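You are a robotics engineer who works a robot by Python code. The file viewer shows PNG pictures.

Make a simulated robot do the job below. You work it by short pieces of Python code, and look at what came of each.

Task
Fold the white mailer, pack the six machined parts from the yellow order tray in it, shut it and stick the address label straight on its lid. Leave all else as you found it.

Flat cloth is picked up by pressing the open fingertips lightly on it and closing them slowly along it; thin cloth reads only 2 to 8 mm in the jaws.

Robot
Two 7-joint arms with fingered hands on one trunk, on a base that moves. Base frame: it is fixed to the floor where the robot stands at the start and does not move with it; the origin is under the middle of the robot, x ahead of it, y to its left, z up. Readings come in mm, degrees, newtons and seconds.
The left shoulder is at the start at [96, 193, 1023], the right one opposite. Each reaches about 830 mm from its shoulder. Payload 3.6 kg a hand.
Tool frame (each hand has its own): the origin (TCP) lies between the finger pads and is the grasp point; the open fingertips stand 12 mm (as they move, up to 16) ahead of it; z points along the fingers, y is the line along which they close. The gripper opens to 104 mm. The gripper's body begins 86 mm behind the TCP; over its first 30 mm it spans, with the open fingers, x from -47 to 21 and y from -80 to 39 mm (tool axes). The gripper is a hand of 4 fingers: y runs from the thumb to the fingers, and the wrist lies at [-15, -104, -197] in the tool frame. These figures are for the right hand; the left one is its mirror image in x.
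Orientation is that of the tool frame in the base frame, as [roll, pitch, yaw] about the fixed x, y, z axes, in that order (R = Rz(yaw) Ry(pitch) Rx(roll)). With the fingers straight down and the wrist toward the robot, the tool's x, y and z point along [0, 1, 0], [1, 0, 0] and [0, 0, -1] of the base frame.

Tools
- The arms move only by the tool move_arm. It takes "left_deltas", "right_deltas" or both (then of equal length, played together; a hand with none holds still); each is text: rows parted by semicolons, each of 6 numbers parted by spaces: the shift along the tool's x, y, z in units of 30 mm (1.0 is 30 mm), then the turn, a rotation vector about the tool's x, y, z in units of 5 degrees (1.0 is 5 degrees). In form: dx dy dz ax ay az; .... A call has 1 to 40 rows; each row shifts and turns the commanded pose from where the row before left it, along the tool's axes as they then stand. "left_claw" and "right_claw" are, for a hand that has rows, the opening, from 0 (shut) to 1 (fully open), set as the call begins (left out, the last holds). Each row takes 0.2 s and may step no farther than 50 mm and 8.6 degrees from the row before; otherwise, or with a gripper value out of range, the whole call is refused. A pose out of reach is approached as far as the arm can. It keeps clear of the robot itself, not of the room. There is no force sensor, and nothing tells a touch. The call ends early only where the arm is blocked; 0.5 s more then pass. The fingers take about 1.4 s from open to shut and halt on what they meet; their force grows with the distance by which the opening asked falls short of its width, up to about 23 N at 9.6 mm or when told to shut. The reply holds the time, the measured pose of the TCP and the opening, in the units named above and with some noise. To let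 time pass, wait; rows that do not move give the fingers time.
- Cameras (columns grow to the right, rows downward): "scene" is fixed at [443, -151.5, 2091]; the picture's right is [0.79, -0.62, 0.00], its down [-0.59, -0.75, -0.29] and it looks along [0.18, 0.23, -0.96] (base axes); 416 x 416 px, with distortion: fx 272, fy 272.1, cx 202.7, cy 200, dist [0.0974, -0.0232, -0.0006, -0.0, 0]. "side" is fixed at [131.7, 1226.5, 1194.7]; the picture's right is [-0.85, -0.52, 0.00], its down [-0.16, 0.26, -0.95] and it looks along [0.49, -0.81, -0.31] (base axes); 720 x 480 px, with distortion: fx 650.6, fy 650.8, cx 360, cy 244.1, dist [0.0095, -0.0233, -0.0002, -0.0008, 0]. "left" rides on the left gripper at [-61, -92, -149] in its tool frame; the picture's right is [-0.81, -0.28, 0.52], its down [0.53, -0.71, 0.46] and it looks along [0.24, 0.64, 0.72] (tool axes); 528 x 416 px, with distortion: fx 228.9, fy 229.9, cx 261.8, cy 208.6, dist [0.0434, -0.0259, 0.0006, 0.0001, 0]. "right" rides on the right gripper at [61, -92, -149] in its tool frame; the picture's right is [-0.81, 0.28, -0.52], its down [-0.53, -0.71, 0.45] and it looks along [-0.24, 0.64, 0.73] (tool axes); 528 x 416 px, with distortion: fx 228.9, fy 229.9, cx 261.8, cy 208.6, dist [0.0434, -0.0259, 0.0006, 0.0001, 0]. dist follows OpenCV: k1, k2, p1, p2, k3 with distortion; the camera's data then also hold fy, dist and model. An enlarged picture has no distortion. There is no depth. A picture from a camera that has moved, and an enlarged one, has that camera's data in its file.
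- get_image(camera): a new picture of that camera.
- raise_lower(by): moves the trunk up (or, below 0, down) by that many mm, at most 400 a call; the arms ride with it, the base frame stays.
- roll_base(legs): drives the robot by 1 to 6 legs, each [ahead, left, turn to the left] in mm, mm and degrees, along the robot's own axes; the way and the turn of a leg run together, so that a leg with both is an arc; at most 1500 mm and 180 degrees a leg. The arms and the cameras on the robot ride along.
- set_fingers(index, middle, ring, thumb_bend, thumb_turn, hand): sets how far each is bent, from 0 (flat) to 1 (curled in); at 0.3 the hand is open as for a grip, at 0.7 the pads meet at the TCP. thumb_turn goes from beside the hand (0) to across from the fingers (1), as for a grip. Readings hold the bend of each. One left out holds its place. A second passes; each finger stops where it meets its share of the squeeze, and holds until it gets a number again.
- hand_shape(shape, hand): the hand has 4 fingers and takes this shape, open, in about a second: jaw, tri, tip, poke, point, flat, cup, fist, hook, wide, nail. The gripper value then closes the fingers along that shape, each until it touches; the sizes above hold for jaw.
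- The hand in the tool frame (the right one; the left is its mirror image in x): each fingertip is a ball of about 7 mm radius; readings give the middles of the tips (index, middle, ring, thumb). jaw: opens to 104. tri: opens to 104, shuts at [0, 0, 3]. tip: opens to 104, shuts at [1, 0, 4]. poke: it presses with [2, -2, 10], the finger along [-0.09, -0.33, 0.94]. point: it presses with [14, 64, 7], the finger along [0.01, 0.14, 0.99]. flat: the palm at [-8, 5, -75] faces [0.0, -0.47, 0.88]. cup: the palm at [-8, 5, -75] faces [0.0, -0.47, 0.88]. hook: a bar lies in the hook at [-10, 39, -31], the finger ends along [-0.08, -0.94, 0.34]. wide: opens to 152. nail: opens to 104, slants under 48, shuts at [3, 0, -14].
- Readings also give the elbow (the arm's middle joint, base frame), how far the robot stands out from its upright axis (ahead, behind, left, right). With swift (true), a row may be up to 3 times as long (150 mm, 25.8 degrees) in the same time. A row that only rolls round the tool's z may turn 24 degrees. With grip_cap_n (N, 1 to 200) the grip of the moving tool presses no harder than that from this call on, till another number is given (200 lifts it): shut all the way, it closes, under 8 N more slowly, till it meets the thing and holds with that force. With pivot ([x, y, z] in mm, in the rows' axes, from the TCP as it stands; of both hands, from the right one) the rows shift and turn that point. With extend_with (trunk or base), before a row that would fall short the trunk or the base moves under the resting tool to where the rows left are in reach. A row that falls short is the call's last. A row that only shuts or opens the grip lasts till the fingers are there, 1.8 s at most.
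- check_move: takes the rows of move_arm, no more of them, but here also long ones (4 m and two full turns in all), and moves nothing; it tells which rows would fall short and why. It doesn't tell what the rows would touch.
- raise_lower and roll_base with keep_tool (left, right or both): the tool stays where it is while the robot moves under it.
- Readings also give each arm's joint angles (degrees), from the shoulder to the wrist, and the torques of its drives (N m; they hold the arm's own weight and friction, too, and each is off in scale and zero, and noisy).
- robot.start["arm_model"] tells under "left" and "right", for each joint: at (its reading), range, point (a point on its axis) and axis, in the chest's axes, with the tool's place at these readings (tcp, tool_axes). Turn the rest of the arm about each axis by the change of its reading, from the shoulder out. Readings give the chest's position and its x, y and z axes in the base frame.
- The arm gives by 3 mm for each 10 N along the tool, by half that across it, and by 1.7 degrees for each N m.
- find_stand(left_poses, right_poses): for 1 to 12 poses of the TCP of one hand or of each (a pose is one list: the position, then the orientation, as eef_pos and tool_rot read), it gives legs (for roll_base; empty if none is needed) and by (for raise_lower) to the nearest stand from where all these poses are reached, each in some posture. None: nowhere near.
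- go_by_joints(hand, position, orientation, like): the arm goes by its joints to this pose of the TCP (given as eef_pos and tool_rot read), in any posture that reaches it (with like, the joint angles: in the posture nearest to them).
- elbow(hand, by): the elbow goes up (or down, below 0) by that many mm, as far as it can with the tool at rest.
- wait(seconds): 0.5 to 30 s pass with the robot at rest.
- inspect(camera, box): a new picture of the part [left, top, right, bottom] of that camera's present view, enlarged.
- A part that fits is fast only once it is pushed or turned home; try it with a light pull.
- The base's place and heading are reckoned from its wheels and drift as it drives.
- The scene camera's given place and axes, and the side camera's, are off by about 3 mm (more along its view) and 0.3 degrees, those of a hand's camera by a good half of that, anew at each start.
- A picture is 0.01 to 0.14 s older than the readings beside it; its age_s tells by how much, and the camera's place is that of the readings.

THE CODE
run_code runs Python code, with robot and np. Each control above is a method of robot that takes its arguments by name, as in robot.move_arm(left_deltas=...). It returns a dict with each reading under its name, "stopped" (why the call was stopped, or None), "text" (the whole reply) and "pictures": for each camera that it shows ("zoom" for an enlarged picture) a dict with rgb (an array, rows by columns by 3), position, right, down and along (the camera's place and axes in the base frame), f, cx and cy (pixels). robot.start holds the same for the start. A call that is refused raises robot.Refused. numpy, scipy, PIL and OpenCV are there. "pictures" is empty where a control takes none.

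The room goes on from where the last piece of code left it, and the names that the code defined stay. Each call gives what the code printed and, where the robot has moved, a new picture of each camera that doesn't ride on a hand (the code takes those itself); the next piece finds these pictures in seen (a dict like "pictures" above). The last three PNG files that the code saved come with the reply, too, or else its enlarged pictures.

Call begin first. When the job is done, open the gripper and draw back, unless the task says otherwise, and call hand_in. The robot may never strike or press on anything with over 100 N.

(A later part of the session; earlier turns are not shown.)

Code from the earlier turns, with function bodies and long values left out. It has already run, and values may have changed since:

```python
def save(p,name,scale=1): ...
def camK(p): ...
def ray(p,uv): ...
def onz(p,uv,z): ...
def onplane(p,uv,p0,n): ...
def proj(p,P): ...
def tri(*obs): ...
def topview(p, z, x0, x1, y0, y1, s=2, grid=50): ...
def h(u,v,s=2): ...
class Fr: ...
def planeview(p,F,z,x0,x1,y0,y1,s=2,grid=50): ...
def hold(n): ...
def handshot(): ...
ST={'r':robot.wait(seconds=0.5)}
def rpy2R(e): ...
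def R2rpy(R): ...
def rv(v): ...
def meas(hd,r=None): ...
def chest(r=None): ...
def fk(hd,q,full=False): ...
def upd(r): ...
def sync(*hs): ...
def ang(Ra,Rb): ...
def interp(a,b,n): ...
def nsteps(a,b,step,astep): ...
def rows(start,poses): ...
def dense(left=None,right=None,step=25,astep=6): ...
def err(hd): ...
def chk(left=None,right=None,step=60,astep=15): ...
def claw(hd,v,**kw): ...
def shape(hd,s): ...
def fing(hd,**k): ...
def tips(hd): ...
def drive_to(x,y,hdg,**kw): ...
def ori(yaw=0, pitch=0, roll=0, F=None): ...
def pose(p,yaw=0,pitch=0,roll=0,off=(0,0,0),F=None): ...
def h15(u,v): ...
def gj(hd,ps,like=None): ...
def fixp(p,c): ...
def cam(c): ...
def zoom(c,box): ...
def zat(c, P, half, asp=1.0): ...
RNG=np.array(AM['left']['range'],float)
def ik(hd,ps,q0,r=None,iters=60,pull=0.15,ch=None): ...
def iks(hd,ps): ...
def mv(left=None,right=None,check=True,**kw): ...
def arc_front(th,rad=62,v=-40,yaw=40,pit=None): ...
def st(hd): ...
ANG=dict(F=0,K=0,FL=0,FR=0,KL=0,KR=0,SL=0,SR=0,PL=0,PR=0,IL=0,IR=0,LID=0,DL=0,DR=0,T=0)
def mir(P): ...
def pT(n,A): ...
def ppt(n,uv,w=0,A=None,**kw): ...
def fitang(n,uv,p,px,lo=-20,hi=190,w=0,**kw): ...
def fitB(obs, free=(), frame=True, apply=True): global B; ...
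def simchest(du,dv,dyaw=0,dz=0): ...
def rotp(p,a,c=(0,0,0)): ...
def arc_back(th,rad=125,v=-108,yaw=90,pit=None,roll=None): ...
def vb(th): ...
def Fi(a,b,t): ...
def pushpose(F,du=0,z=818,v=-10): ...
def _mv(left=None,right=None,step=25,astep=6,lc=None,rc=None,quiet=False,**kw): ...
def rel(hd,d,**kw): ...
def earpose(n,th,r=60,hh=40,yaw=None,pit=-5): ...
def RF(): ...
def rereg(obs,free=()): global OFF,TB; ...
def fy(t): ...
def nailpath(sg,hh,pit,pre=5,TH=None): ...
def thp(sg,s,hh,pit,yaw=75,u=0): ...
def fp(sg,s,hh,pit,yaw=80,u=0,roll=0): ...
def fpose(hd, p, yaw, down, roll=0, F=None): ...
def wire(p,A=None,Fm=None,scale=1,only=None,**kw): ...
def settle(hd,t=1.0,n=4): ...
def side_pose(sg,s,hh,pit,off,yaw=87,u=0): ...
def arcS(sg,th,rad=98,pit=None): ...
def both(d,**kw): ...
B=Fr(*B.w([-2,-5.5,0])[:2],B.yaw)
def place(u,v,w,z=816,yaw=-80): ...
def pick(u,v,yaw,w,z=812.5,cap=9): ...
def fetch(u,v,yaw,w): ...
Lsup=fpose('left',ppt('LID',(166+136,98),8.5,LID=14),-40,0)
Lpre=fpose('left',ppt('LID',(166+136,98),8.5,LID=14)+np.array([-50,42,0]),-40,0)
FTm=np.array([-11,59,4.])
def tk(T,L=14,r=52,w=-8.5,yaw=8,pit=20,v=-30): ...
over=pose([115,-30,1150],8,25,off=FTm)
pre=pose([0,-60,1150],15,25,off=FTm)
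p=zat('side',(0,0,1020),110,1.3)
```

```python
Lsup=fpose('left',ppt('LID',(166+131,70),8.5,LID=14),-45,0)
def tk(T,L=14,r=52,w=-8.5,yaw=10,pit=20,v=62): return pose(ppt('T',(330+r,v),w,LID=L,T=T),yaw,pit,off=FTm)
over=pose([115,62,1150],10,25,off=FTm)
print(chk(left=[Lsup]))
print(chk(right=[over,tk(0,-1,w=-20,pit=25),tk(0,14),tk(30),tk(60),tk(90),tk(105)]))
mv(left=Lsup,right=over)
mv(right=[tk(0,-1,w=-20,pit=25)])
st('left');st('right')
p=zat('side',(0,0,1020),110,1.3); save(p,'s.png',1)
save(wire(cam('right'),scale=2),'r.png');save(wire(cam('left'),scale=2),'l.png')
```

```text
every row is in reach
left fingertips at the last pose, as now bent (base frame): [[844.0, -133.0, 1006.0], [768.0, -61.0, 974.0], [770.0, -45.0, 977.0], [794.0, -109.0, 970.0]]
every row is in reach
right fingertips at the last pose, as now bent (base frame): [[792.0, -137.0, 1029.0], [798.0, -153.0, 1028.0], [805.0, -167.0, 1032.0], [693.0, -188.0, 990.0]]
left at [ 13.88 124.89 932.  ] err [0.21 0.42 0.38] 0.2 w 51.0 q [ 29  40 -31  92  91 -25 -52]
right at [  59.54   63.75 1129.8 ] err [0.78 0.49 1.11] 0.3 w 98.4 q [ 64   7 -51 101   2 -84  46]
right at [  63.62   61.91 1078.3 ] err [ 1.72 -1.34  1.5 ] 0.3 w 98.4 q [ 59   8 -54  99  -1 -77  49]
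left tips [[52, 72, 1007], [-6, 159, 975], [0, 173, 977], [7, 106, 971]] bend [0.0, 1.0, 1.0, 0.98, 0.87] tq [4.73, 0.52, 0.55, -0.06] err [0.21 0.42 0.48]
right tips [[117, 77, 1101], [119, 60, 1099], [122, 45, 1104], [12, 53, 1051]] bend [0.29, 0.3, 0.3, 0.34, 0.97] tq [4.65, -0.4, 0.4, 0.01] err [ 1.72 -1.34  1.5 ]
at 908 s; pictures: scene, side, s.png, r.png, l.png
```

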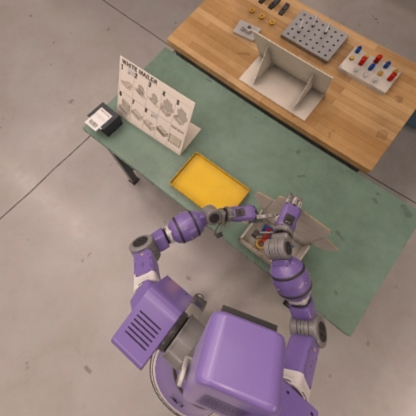

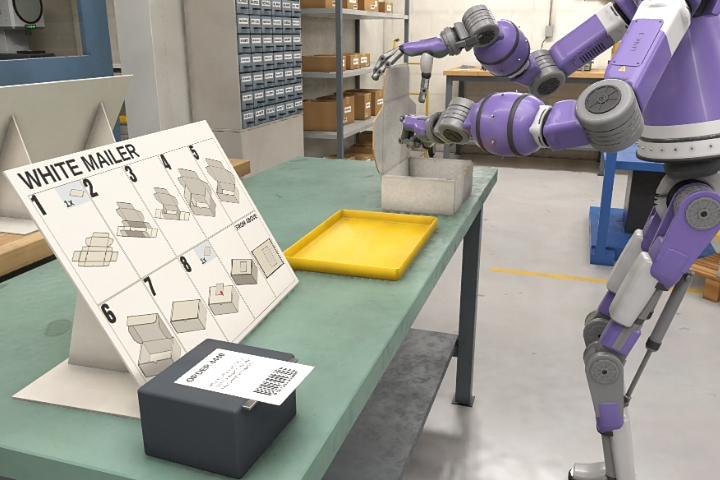

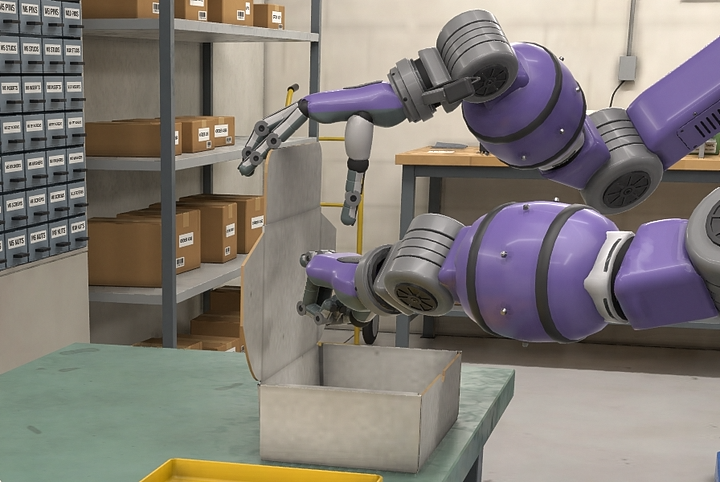

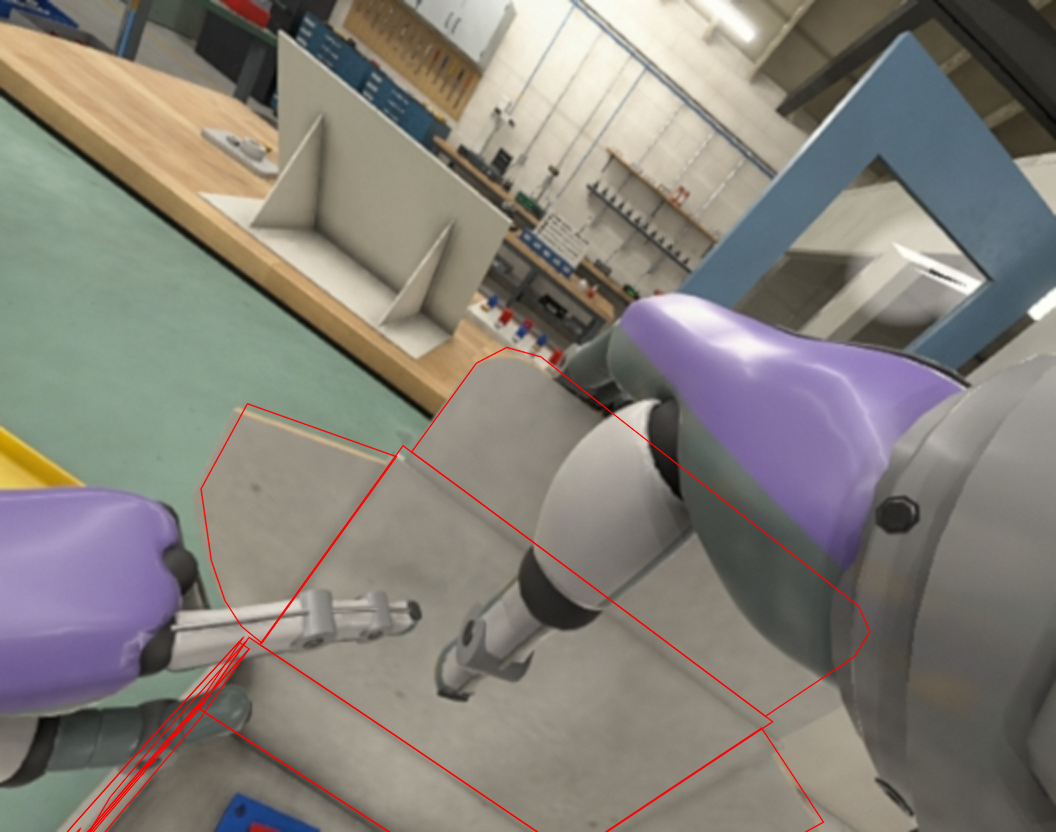

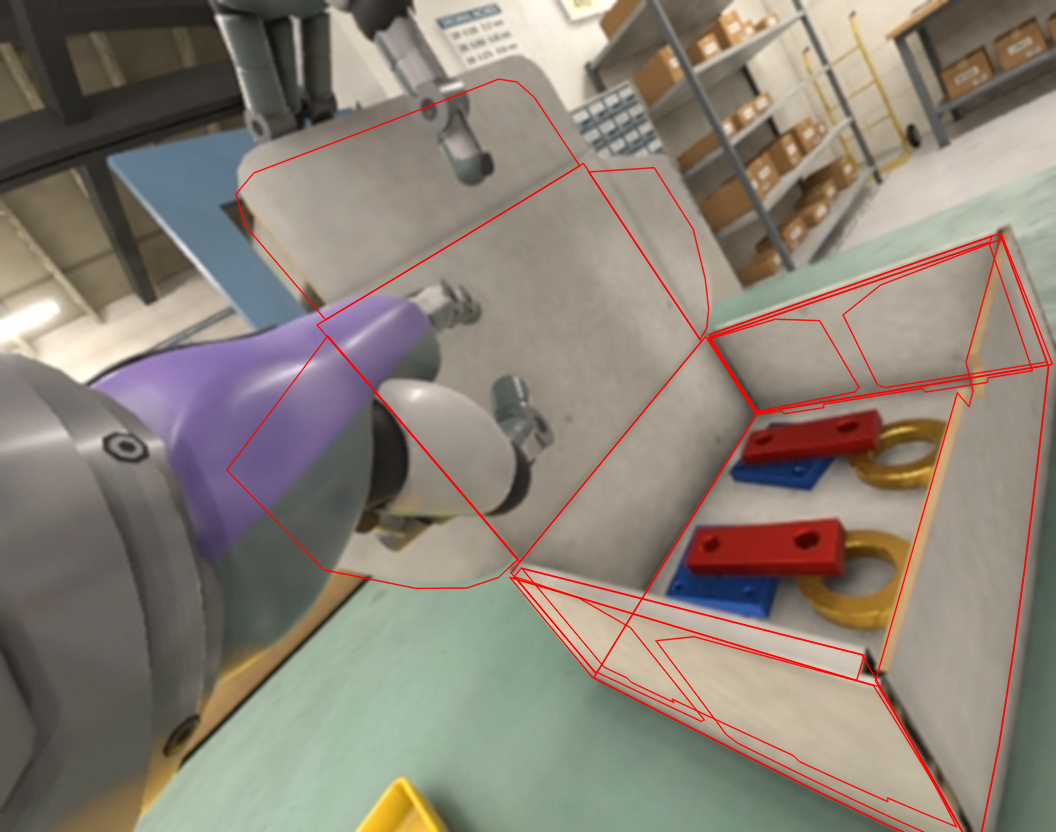

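```python
mv(right=[tk(0,7,w=-24,pit=20),tk(0,14,w=-24,pit=18),tk(15,w=-16,pit=18),tk(30,w=-11,pit=18),tk(40,w=-9,pit=18)],step=8)
st('left');st('right')
p=zat('side',(0,0,1020),110,1.3); save(p,'s.png',1)
save(wire(cam('right'),scale=2,LID=14,T=40),'r.png');save(wire(cam('left'),scale=2,LID=14,T=40),'l.png')
```

```text
right at [ -39.68   62.   1069.4 ] err [ 1.38 -0.87  0.86] 0.2 w 98.4 q [ 54   9 -57 117  -1 -96  51]
left tips [[49, 67, 1002], [-7, 156, 973], [-1, 171, 976], [5, 104, 969]] bend [0.01, 1.0, 1.0, 0.98, 0.87] tq [4.83, 0.81, 2.19, 0.34] err [-1.46 -1.74 -1.52]
right tips [[16, 78, 1085], [19, 61, 1084], [21, 45, 1088], [-94, 53, 1049]] bend [0.29, 0.3, 0.3, 0.34, 0.97] tq [4.85, 0.13, 0.27, -0.01] err [ 1.38 -0.87  0.86]
at 912 s; pictures: scene, side, s.png, r.png, l.png
```

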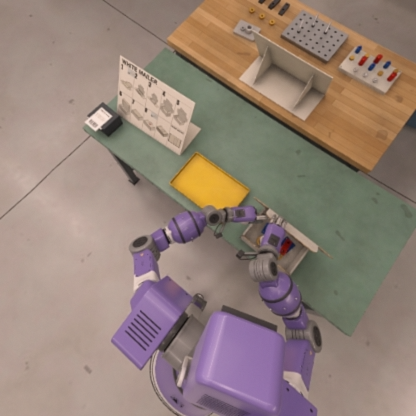

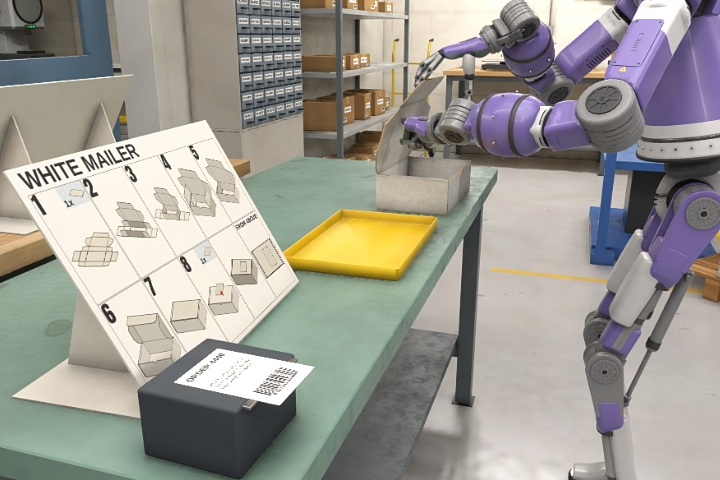

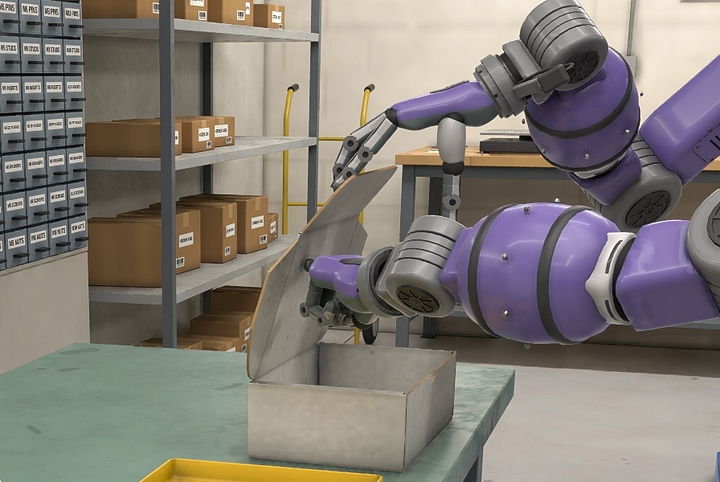

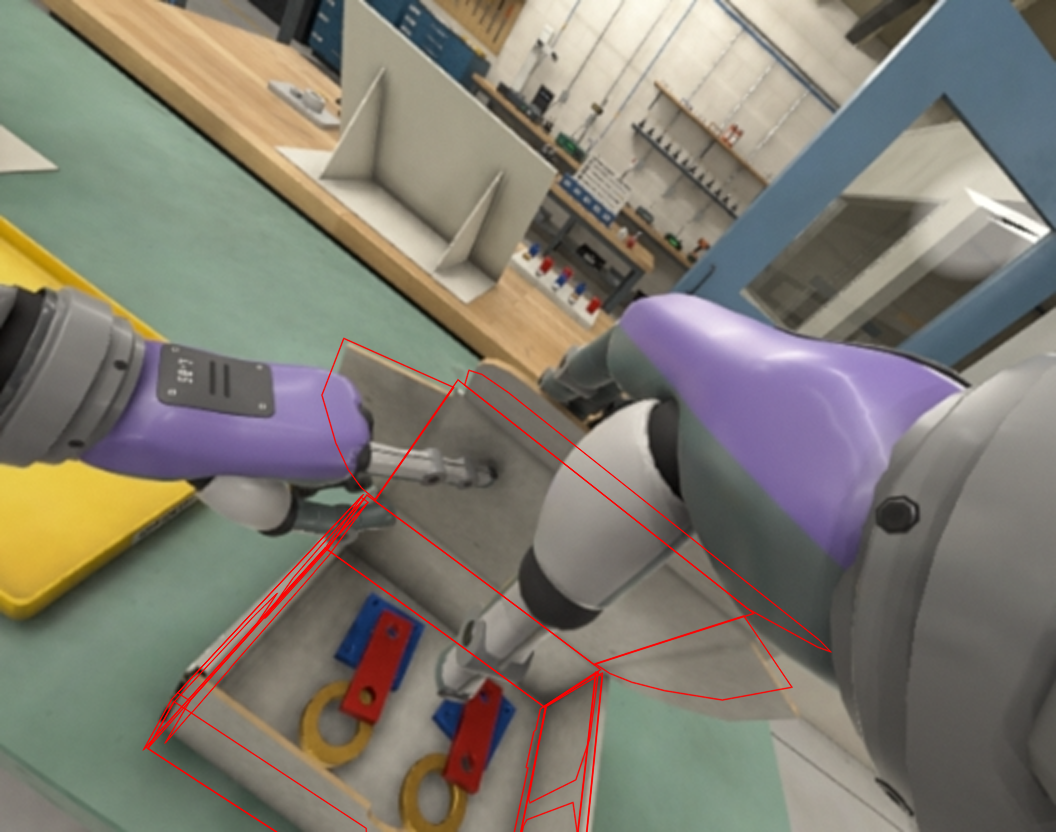

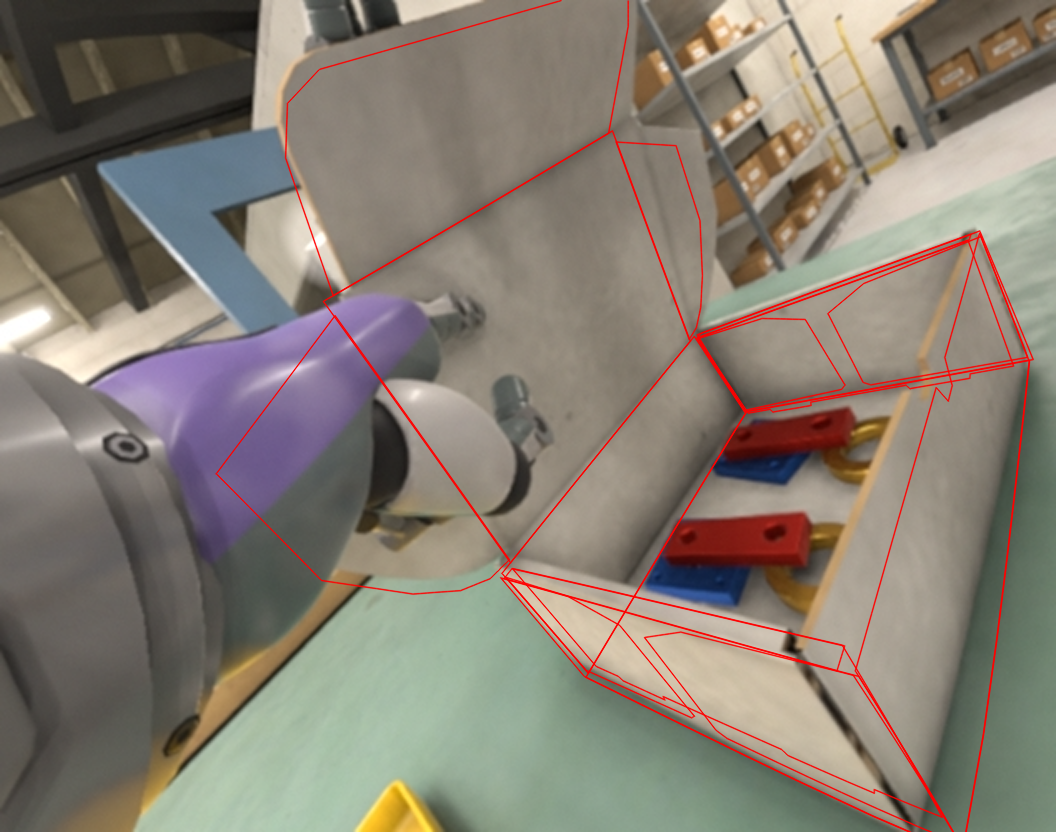

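```python
pl=cam('left');pr=cam('right')
obs=[(pl,2,'F',(-165,126),0,(803,648)),(pl,2,'F',(-165,-126),0,(968,241)),(pl,2,'DR',(298,-189),0,(698,130)),(pl,2,'DR',(238,-189),0,(716,214)),
(pr,2,'DR',(298,-189),0,(798,718)),(pr,2,'DL',(298,189),0,(349,342)),(pr,2,'F',(-165,126),0,(198,673)),(pl,2,'T',(399,106),0,(291,72)),(pr,2,'T',(399,106),0,(482,361))]
ANG.update(LID=20,T=30)
s=fitB(obs,free=('LID','T'))
save(wire(pr,scale=2),'r.png');save(wire(pl,scale=2),'l.png')
st('left');st('right')
```

```text
shift [ 7.32 -2.66  0.  ] yaw 11.39 {'LID': 21.2, 'T': 22.8} res [3.03 3.19 2.91 1.65 0.53 4.18 1.78 5.8  5.66]
left tips [[38, 71, 1002], [-22, 158, 973], [-16, 173, 976], [-7, 107, 969]] bend [0.01, 1.0, 1.0, 0.98, 0.87] tq [4.83, 0.81, 2.19, 0.34] err [-1.38 -1.8  -1.52]
right tips [[5, 81, 1085], [9, 64, 1084], [12, 48, 1088], [-104, 51, 1049]] bend [0.29, 0.3, 0.3, 0.34, 0.97] tq [4.85, 0.13, 0.27, -0.01] err [ 1.42 -0.81  0.86]
at 912 s; pictures: r.png, l.png
```

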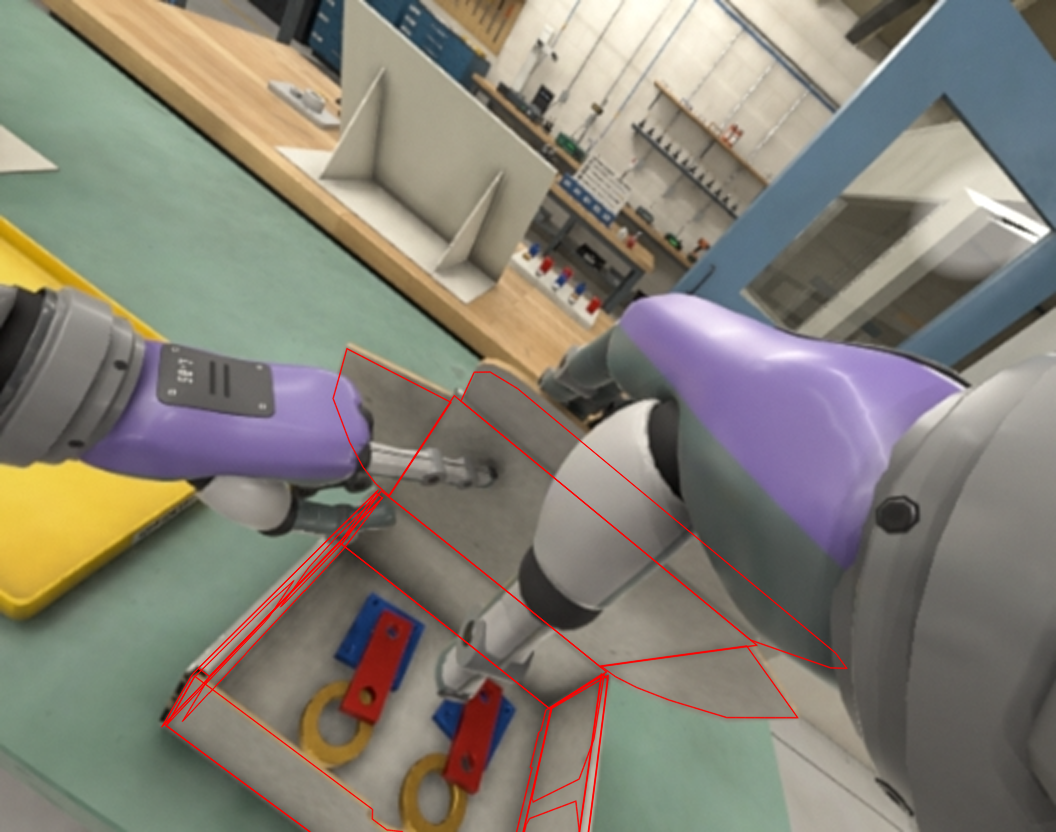

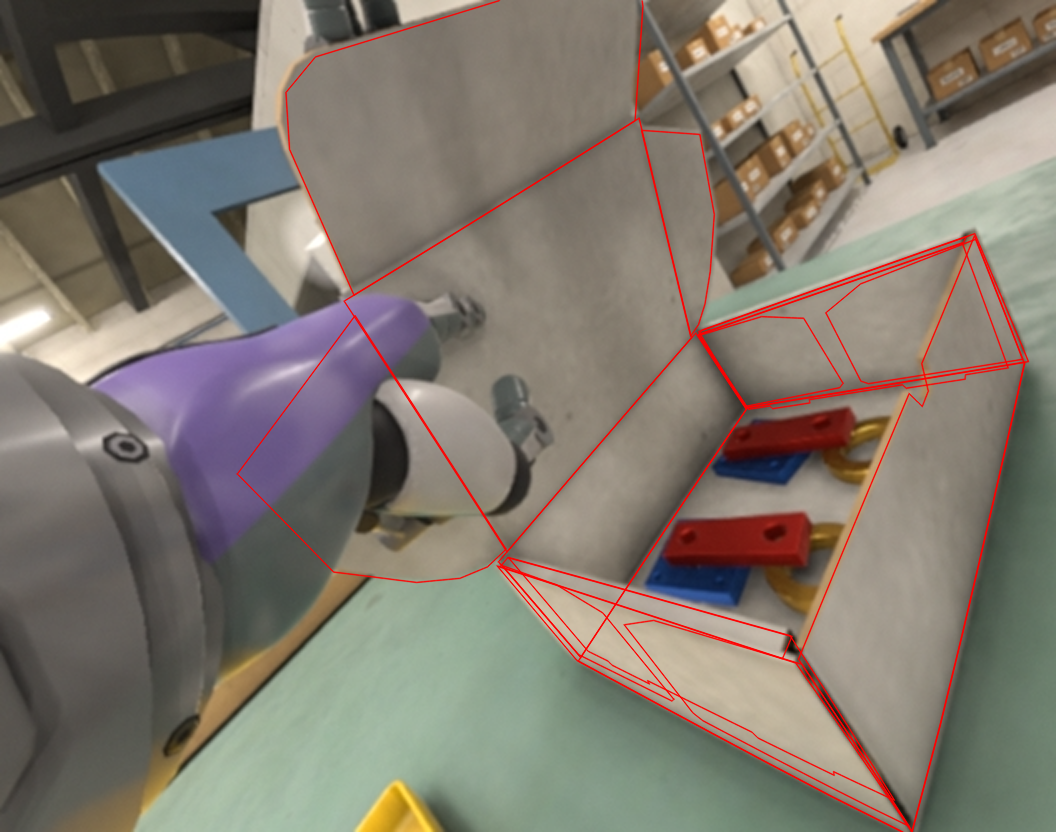

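```python
L_=22
mv(right=[tk(T,L_,w=-8.5,pit=22,yaw=12,r=54) for T in (30,45,60,75)],step=8)
st('left');st('right')
p=zat('side',(0,0,1020),110,1.3); save(p,'s.png',1)
pl=cam('left');pr=cam('right')
save(wire(pr,scale=2,LID=L_,T=75),'r.png');save(wire(pl,scale=2,LID=L_,T=75),'l.png')
```

```text
right at [ -80.84   60.25 1024.  ] err [ 0.18 -0.83  1.07] 0.7 w 96.5 q [ 47  13 -64 121 -12 -91  57]
left tips [[38, 71, 1005], [-22, 159, 974], [-16, 173, 976], [-7, 107, 969]] bend [0.0, 1.0, 1.0, 0.98, 0.87] tq [4.95, 0.84, 1.72, 0.21] err [-1.64 -1.55 -1.32]
right tips [[-31, 77, 1042], [-25, 61, 1042], [-21, 45, 1047], [-133, 49, 999]] bend [0.32, 0.31, 0.3, 0.34, 0.97] tq [4.3, 0.14, 0.06, 0.0] err [ 0.18 -0.83  1.07]
at 916 s; pictures: scene, side, s.png, r.png, l.png
```

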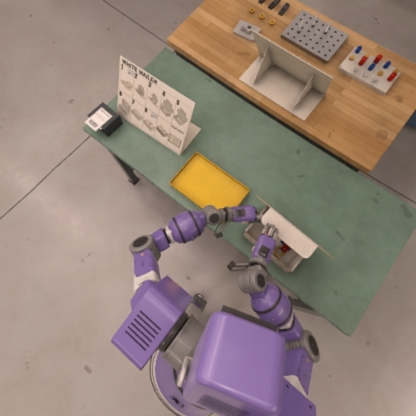

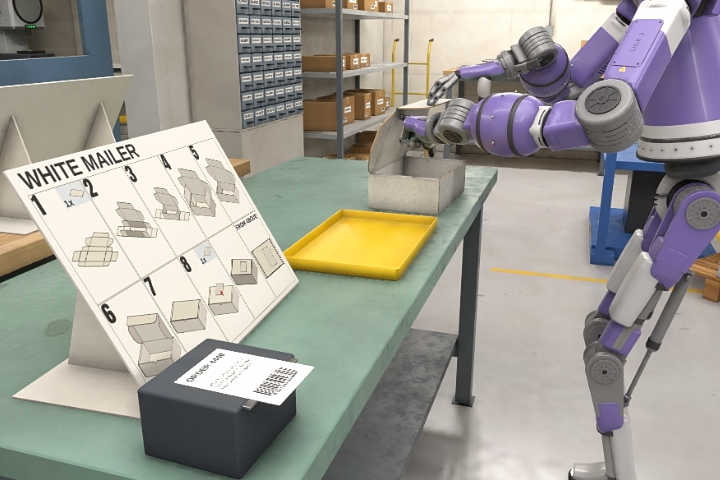

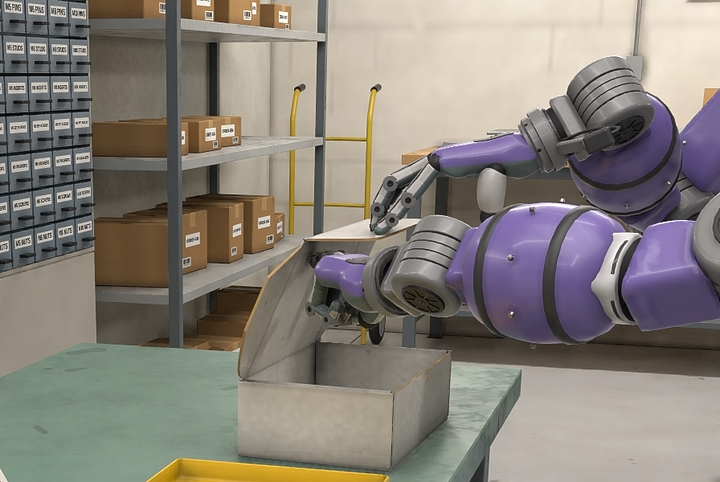

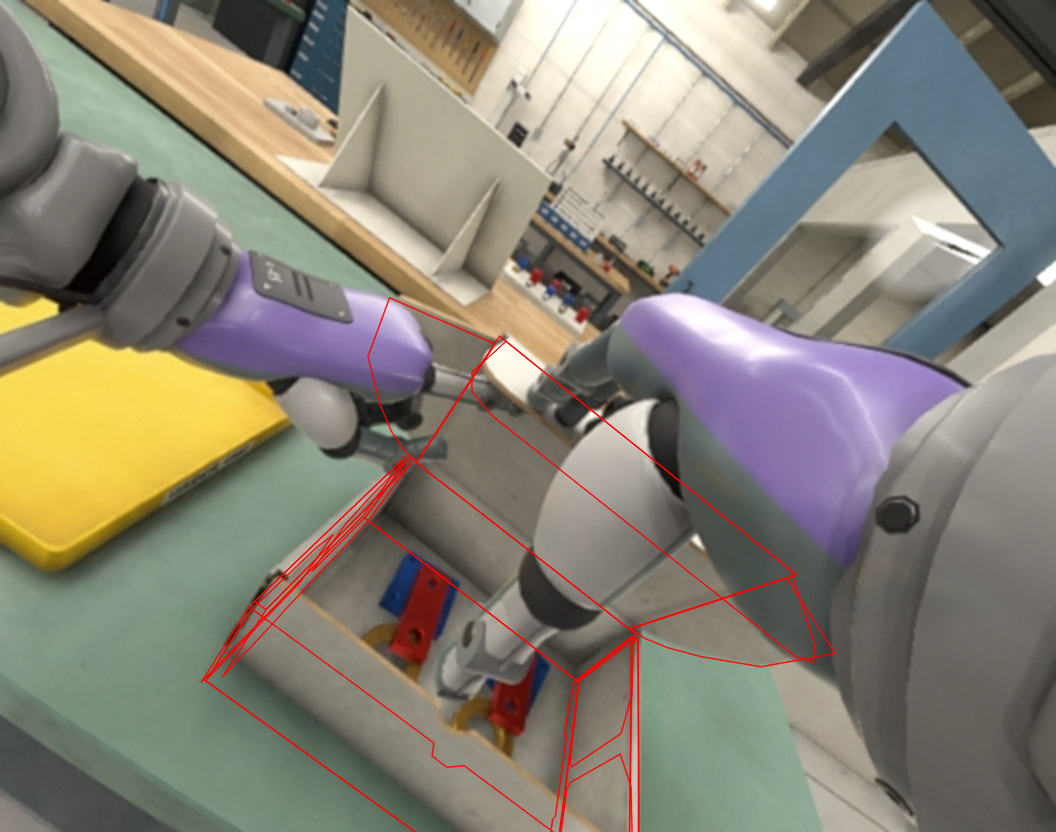

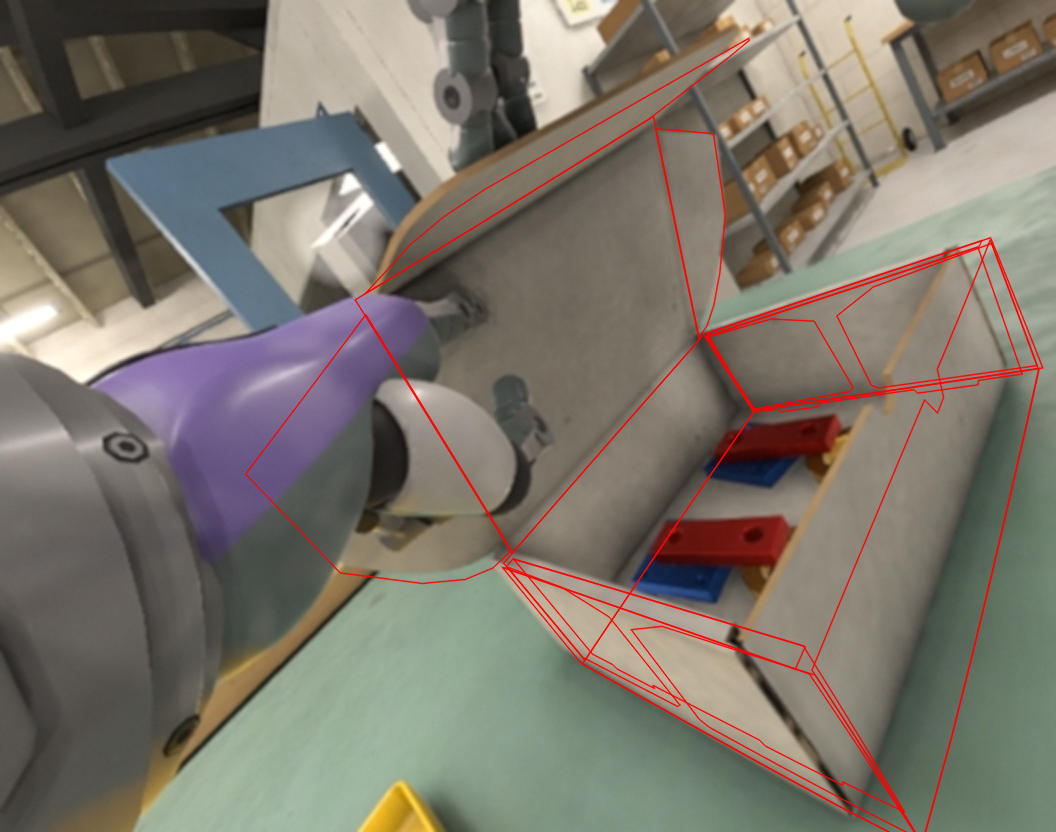

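```python
obs=[(pl,2,'F',(-165,126),0,(746,637)),(pl,2,'F',(-165,-126),0,(950,257)),(pl,2,'base',(-84,127.5),0,(852,812)),(pl,2,'base',(-84,-127.5),0,(1007,370)),(pl,2,'DR',(298,-189),0,(717,133)),
(pr,2,'DL',(298,189),0,(397,296)),(pr,2,'F',(-165,126),0,(283,578)),(pr,2,'LID',(330,117.5),0,(504,336)),(pr,2,'T',(399,106),0,(492,375)),(pl,2,'T',(399,-106),0,(789,18))]
ANG.update(LID=28,T=60)
s=fitB(obs,free=('LID','T'))
save(wire(pr,scale=2),'r.png');save(wire(pl,scale=2),'l.png')
st('left');st('right')
print(ppt('LID',(330,60)),ppt('T',(405,60)))
```

```text
shift [15.91 -3.33  0.  ] yaw 9.29 {'LID': 27.7, 'T': 62.0} res [ 2.89  5.5   0.86  2.06  4.25  6.32  1.56  6.38  7.79 15.43]
left tips [[19, 75, 1005], [-44, 161, 974], [-39, 175, 976], [-27, 109, 969]] bend [0.0, 1.0, 1.0, 0.98, 0.87] tq [4.95, 0.84, 1.72, 0.21] err [-1.58 -1.6  -1.32]
right tips [[-50, 79, 1042], [-43, 63, 1042], [-38, 47, 1047], [-151, 47, 999]] bend [0.32, 0.31, 0.3, 0.34, 0.97] tq [4.3, 0.14, 0.06, 0.0] err [ 0.22 -0.82  1.07]
[  15.71   60.   1031.21] [ -59.23   60.   1034.26]
at 916 s; pictures: r.png, l.png
```

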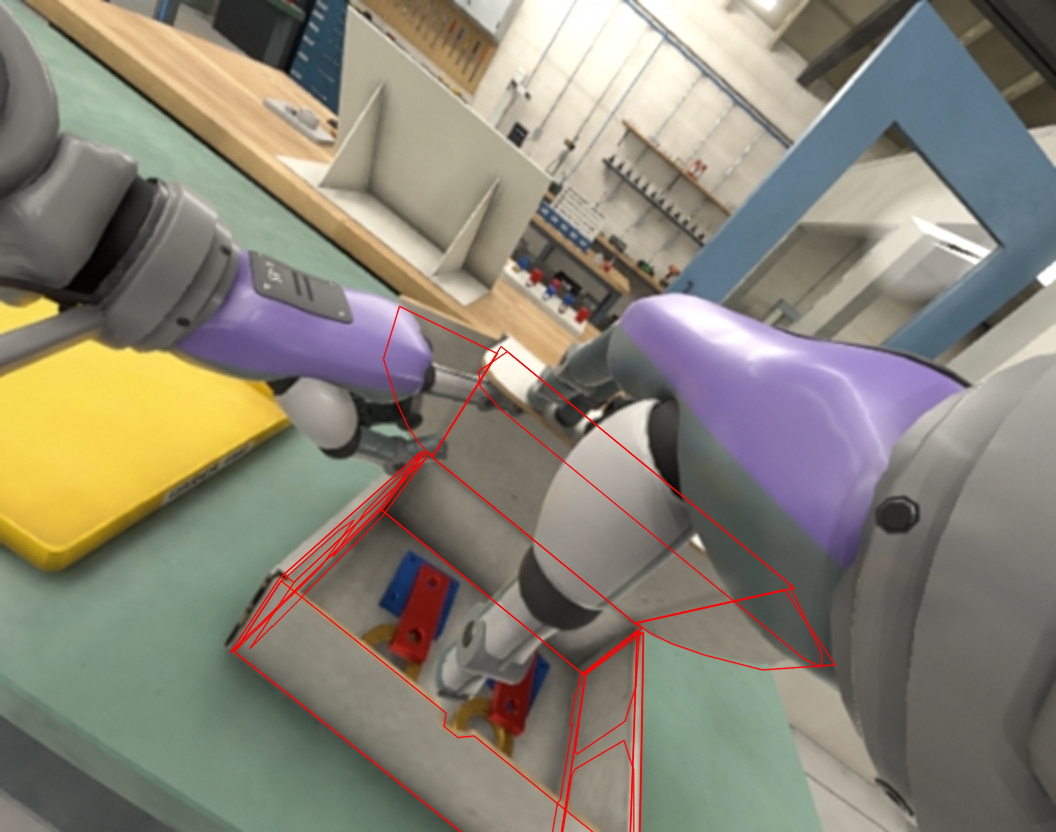

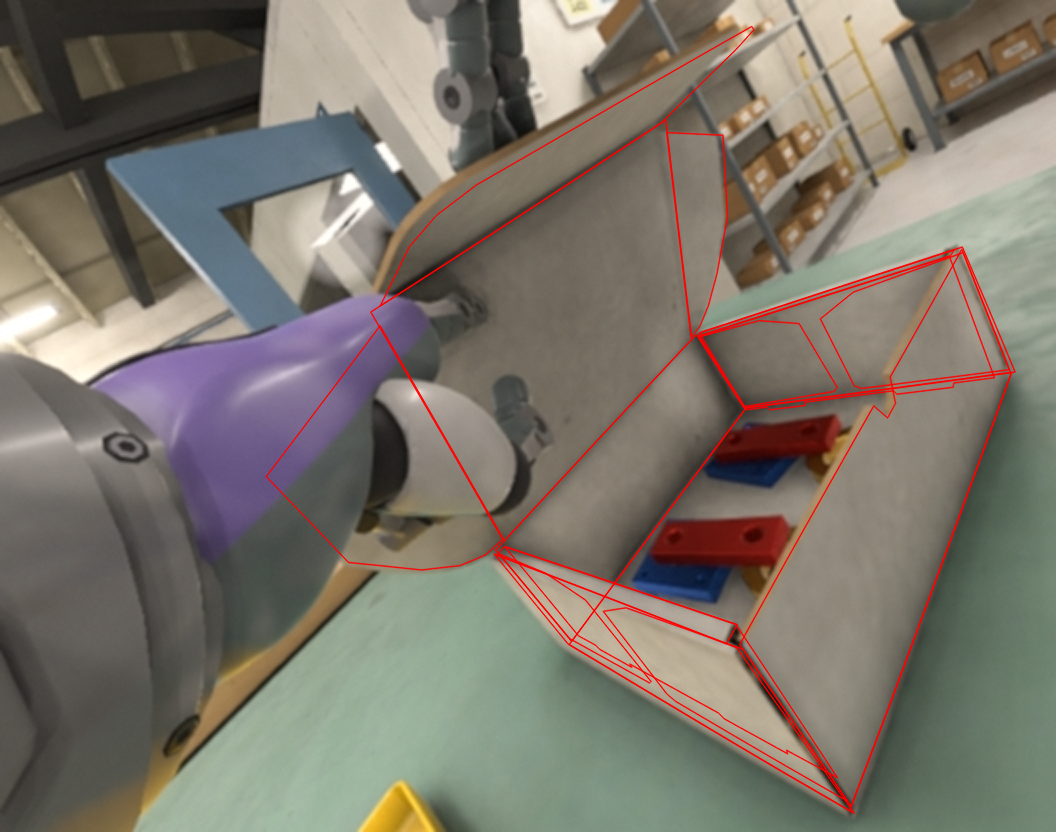

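```python
rel('left',[-12,6,-3],step=3)
rel('left',[-50,70,0],step=12)
st('left');st('right')
pl=cam('left');pr=cam('right')
save(wire(pr,scale=2),'r.png');save(wire(pl,scale=2),'l.png')
p=zat('side',(0,0,1020),110,1.3); save(p,'s.png',1)
for pit in (10,20,30):
  for yaw in (87,75):
    print(pit,yaw,chk(left=[side_pose(1,130,135,pit,(0,0,0),yaw=yaw,u=-40),side_pose(1,123.5,62,pit,(0,0,0),yaw=yaw,u=-40)])[:100])
```

```text
left at [-32.15 136.8  927.7 ] err [-0.26  0.83 -0.92] 0.2 w 51.1 q [ 26  41 -30  94  94 -25 -55]
left at [-82.61 205.55 928.8 ] err [-0.73 -0.43  0.18] 0.2 w 51.1 q [ 13  48 -16  98 110 -30 -70]
left tips [[-41, 155, 1005], [-105, 238, 972], [-100, 253, 974], [-88, 187, 968]] bend [0.0, 1.0, 1.0, 0.98, 0.87] tq [4.51, 0.66, 0.25, -0.06] err [-0.73 -0.43  0.18]
right tips [[-45, 80, 1044], [-41, 63, 1043], [-37, 48, 1047], [-150, 47, 999]] bend [0.3, 0.3, 0.3, 0.34, 0.97] tq [4.39, -0.48, 0.41, 0.06] err [ 1.18 -0.47  0.97]
10 87 every row is in reach
left fingertips at the last pose, as now bent (base frame): [[784.0, -190.0, 9
10 75 every row is in reach
left fingertips at the last pose, as now bent (base frame): [[803.0, -186.0, 9
20 87 every row is in reach
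left fingertips at the last pose, as now bent (base frame): [[782.0, -181.0, 9
20 75 every row is in reach
left fingertips at the last pose, as now bent (base frame): [[799.0, -178.0, 9
30 87 every row is in reach
left fingertips at the last pose, as now bent (base frame): [[780.0, -170.0, 9
30 75 every row is in reach
left fingertips at the last pose, as now bent (base frame): [[795.0, -168.0, 9
at 921 s; pictures: scene, side, r.png, l.png, s.png
```

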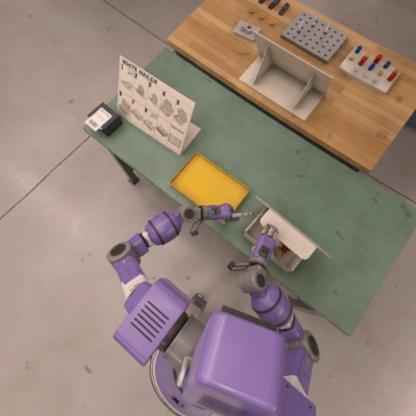

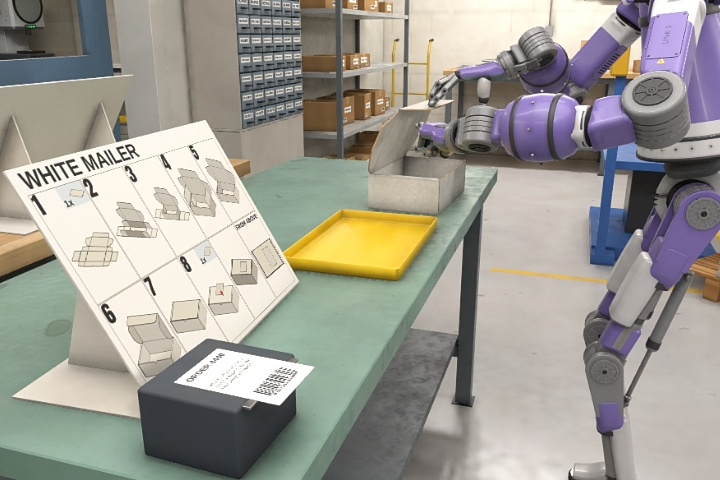

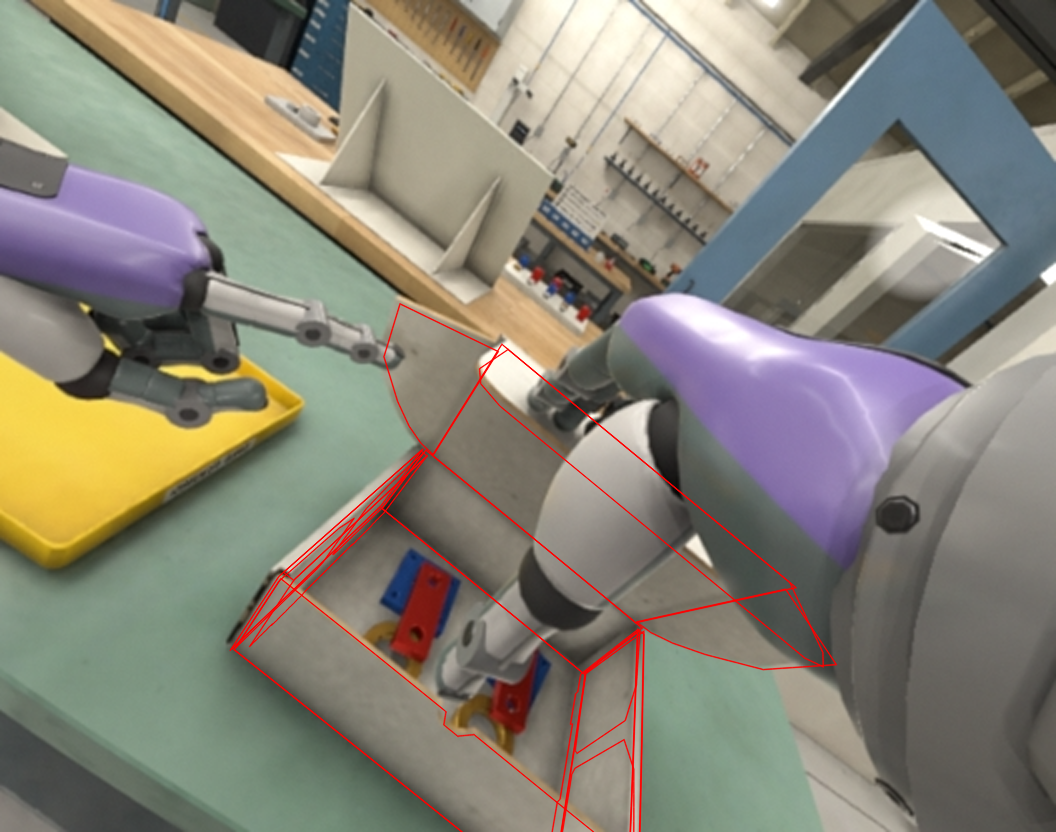

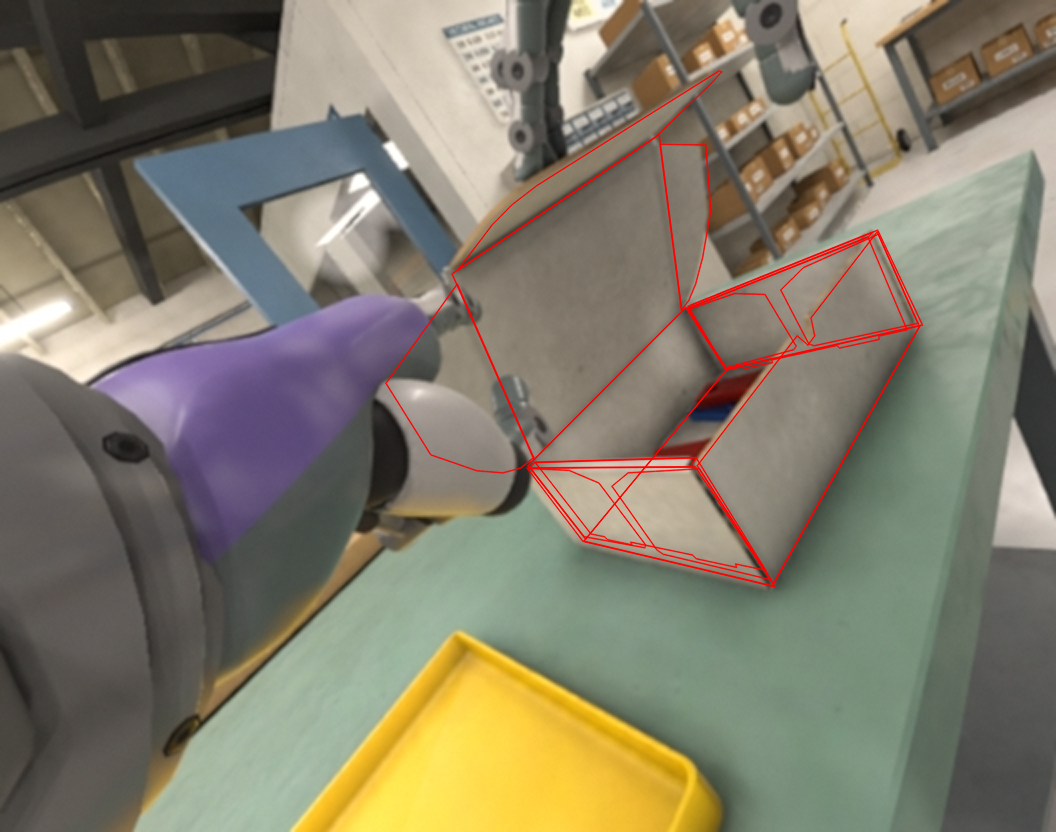

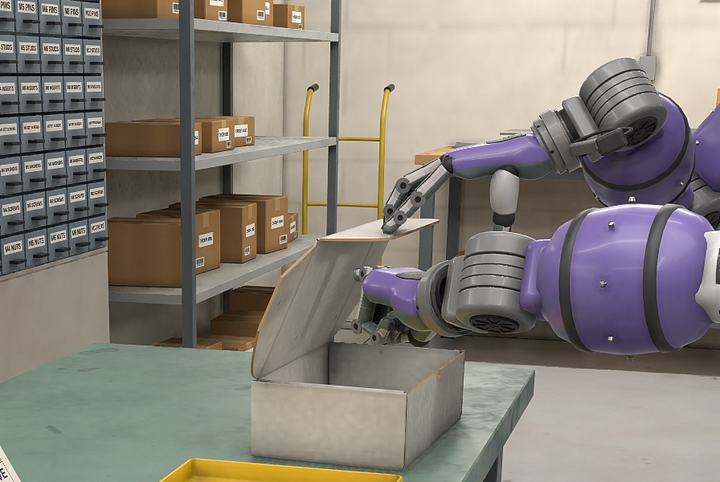

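```python
mv(left=side_pose(1,215,140,20,(0,0,0),yaw=80,u=-55))
shape('left','jaw'); claw('left',0.45); settle('left')
mv(left=[side_pose(1,126,108,15,(0,0,0),yaw=88,u=-48),side_pose(1,124,62,15,(0,0,0),yaw=88,u=-48)],step=12)
st('left')
pl=cam('left');save(wire(pl,scale=2),'l.png');pr=cam('right');save(wire(pr,scale=2),'r.png')
```

```text
left at [-52.95 214.07 941.6 ] err [ 2.05 -0.93  0.1 ] 0.1 w 51.1 q [ 52  40 -33  63 106 -81 -86]
left width 46.9 [0.52, 0.52, 0.52, 0.52, 1.0]
left [0.52, 0.52, 0.52, 0.52, 1.0] [[-6.1, 30.6, 3.7], [10.8, 29.9, 3.9], [27.7, 31.0, -0.2], [-0.3, -31.2, 4.1]]
left at [-45.37 124.07 861.7 ] err [ 2.63  0.07 -1.8 ] 0.2 w 46.9 q [ 54  26 -42  52  98 -76 -93]
left tips [[-50, 93, 866], [-34, 95, 866], [-17, 95, 870], [-47, 153, 850]] bend [0.52, 0.52, 0.52, 0.52, 1.0] tq [4.34, 0.83, 0.01, -0.02] err [ 2.63  0.07 -1.8 ]
at 934 s; pictures: scene, side, l.png, r.png
```

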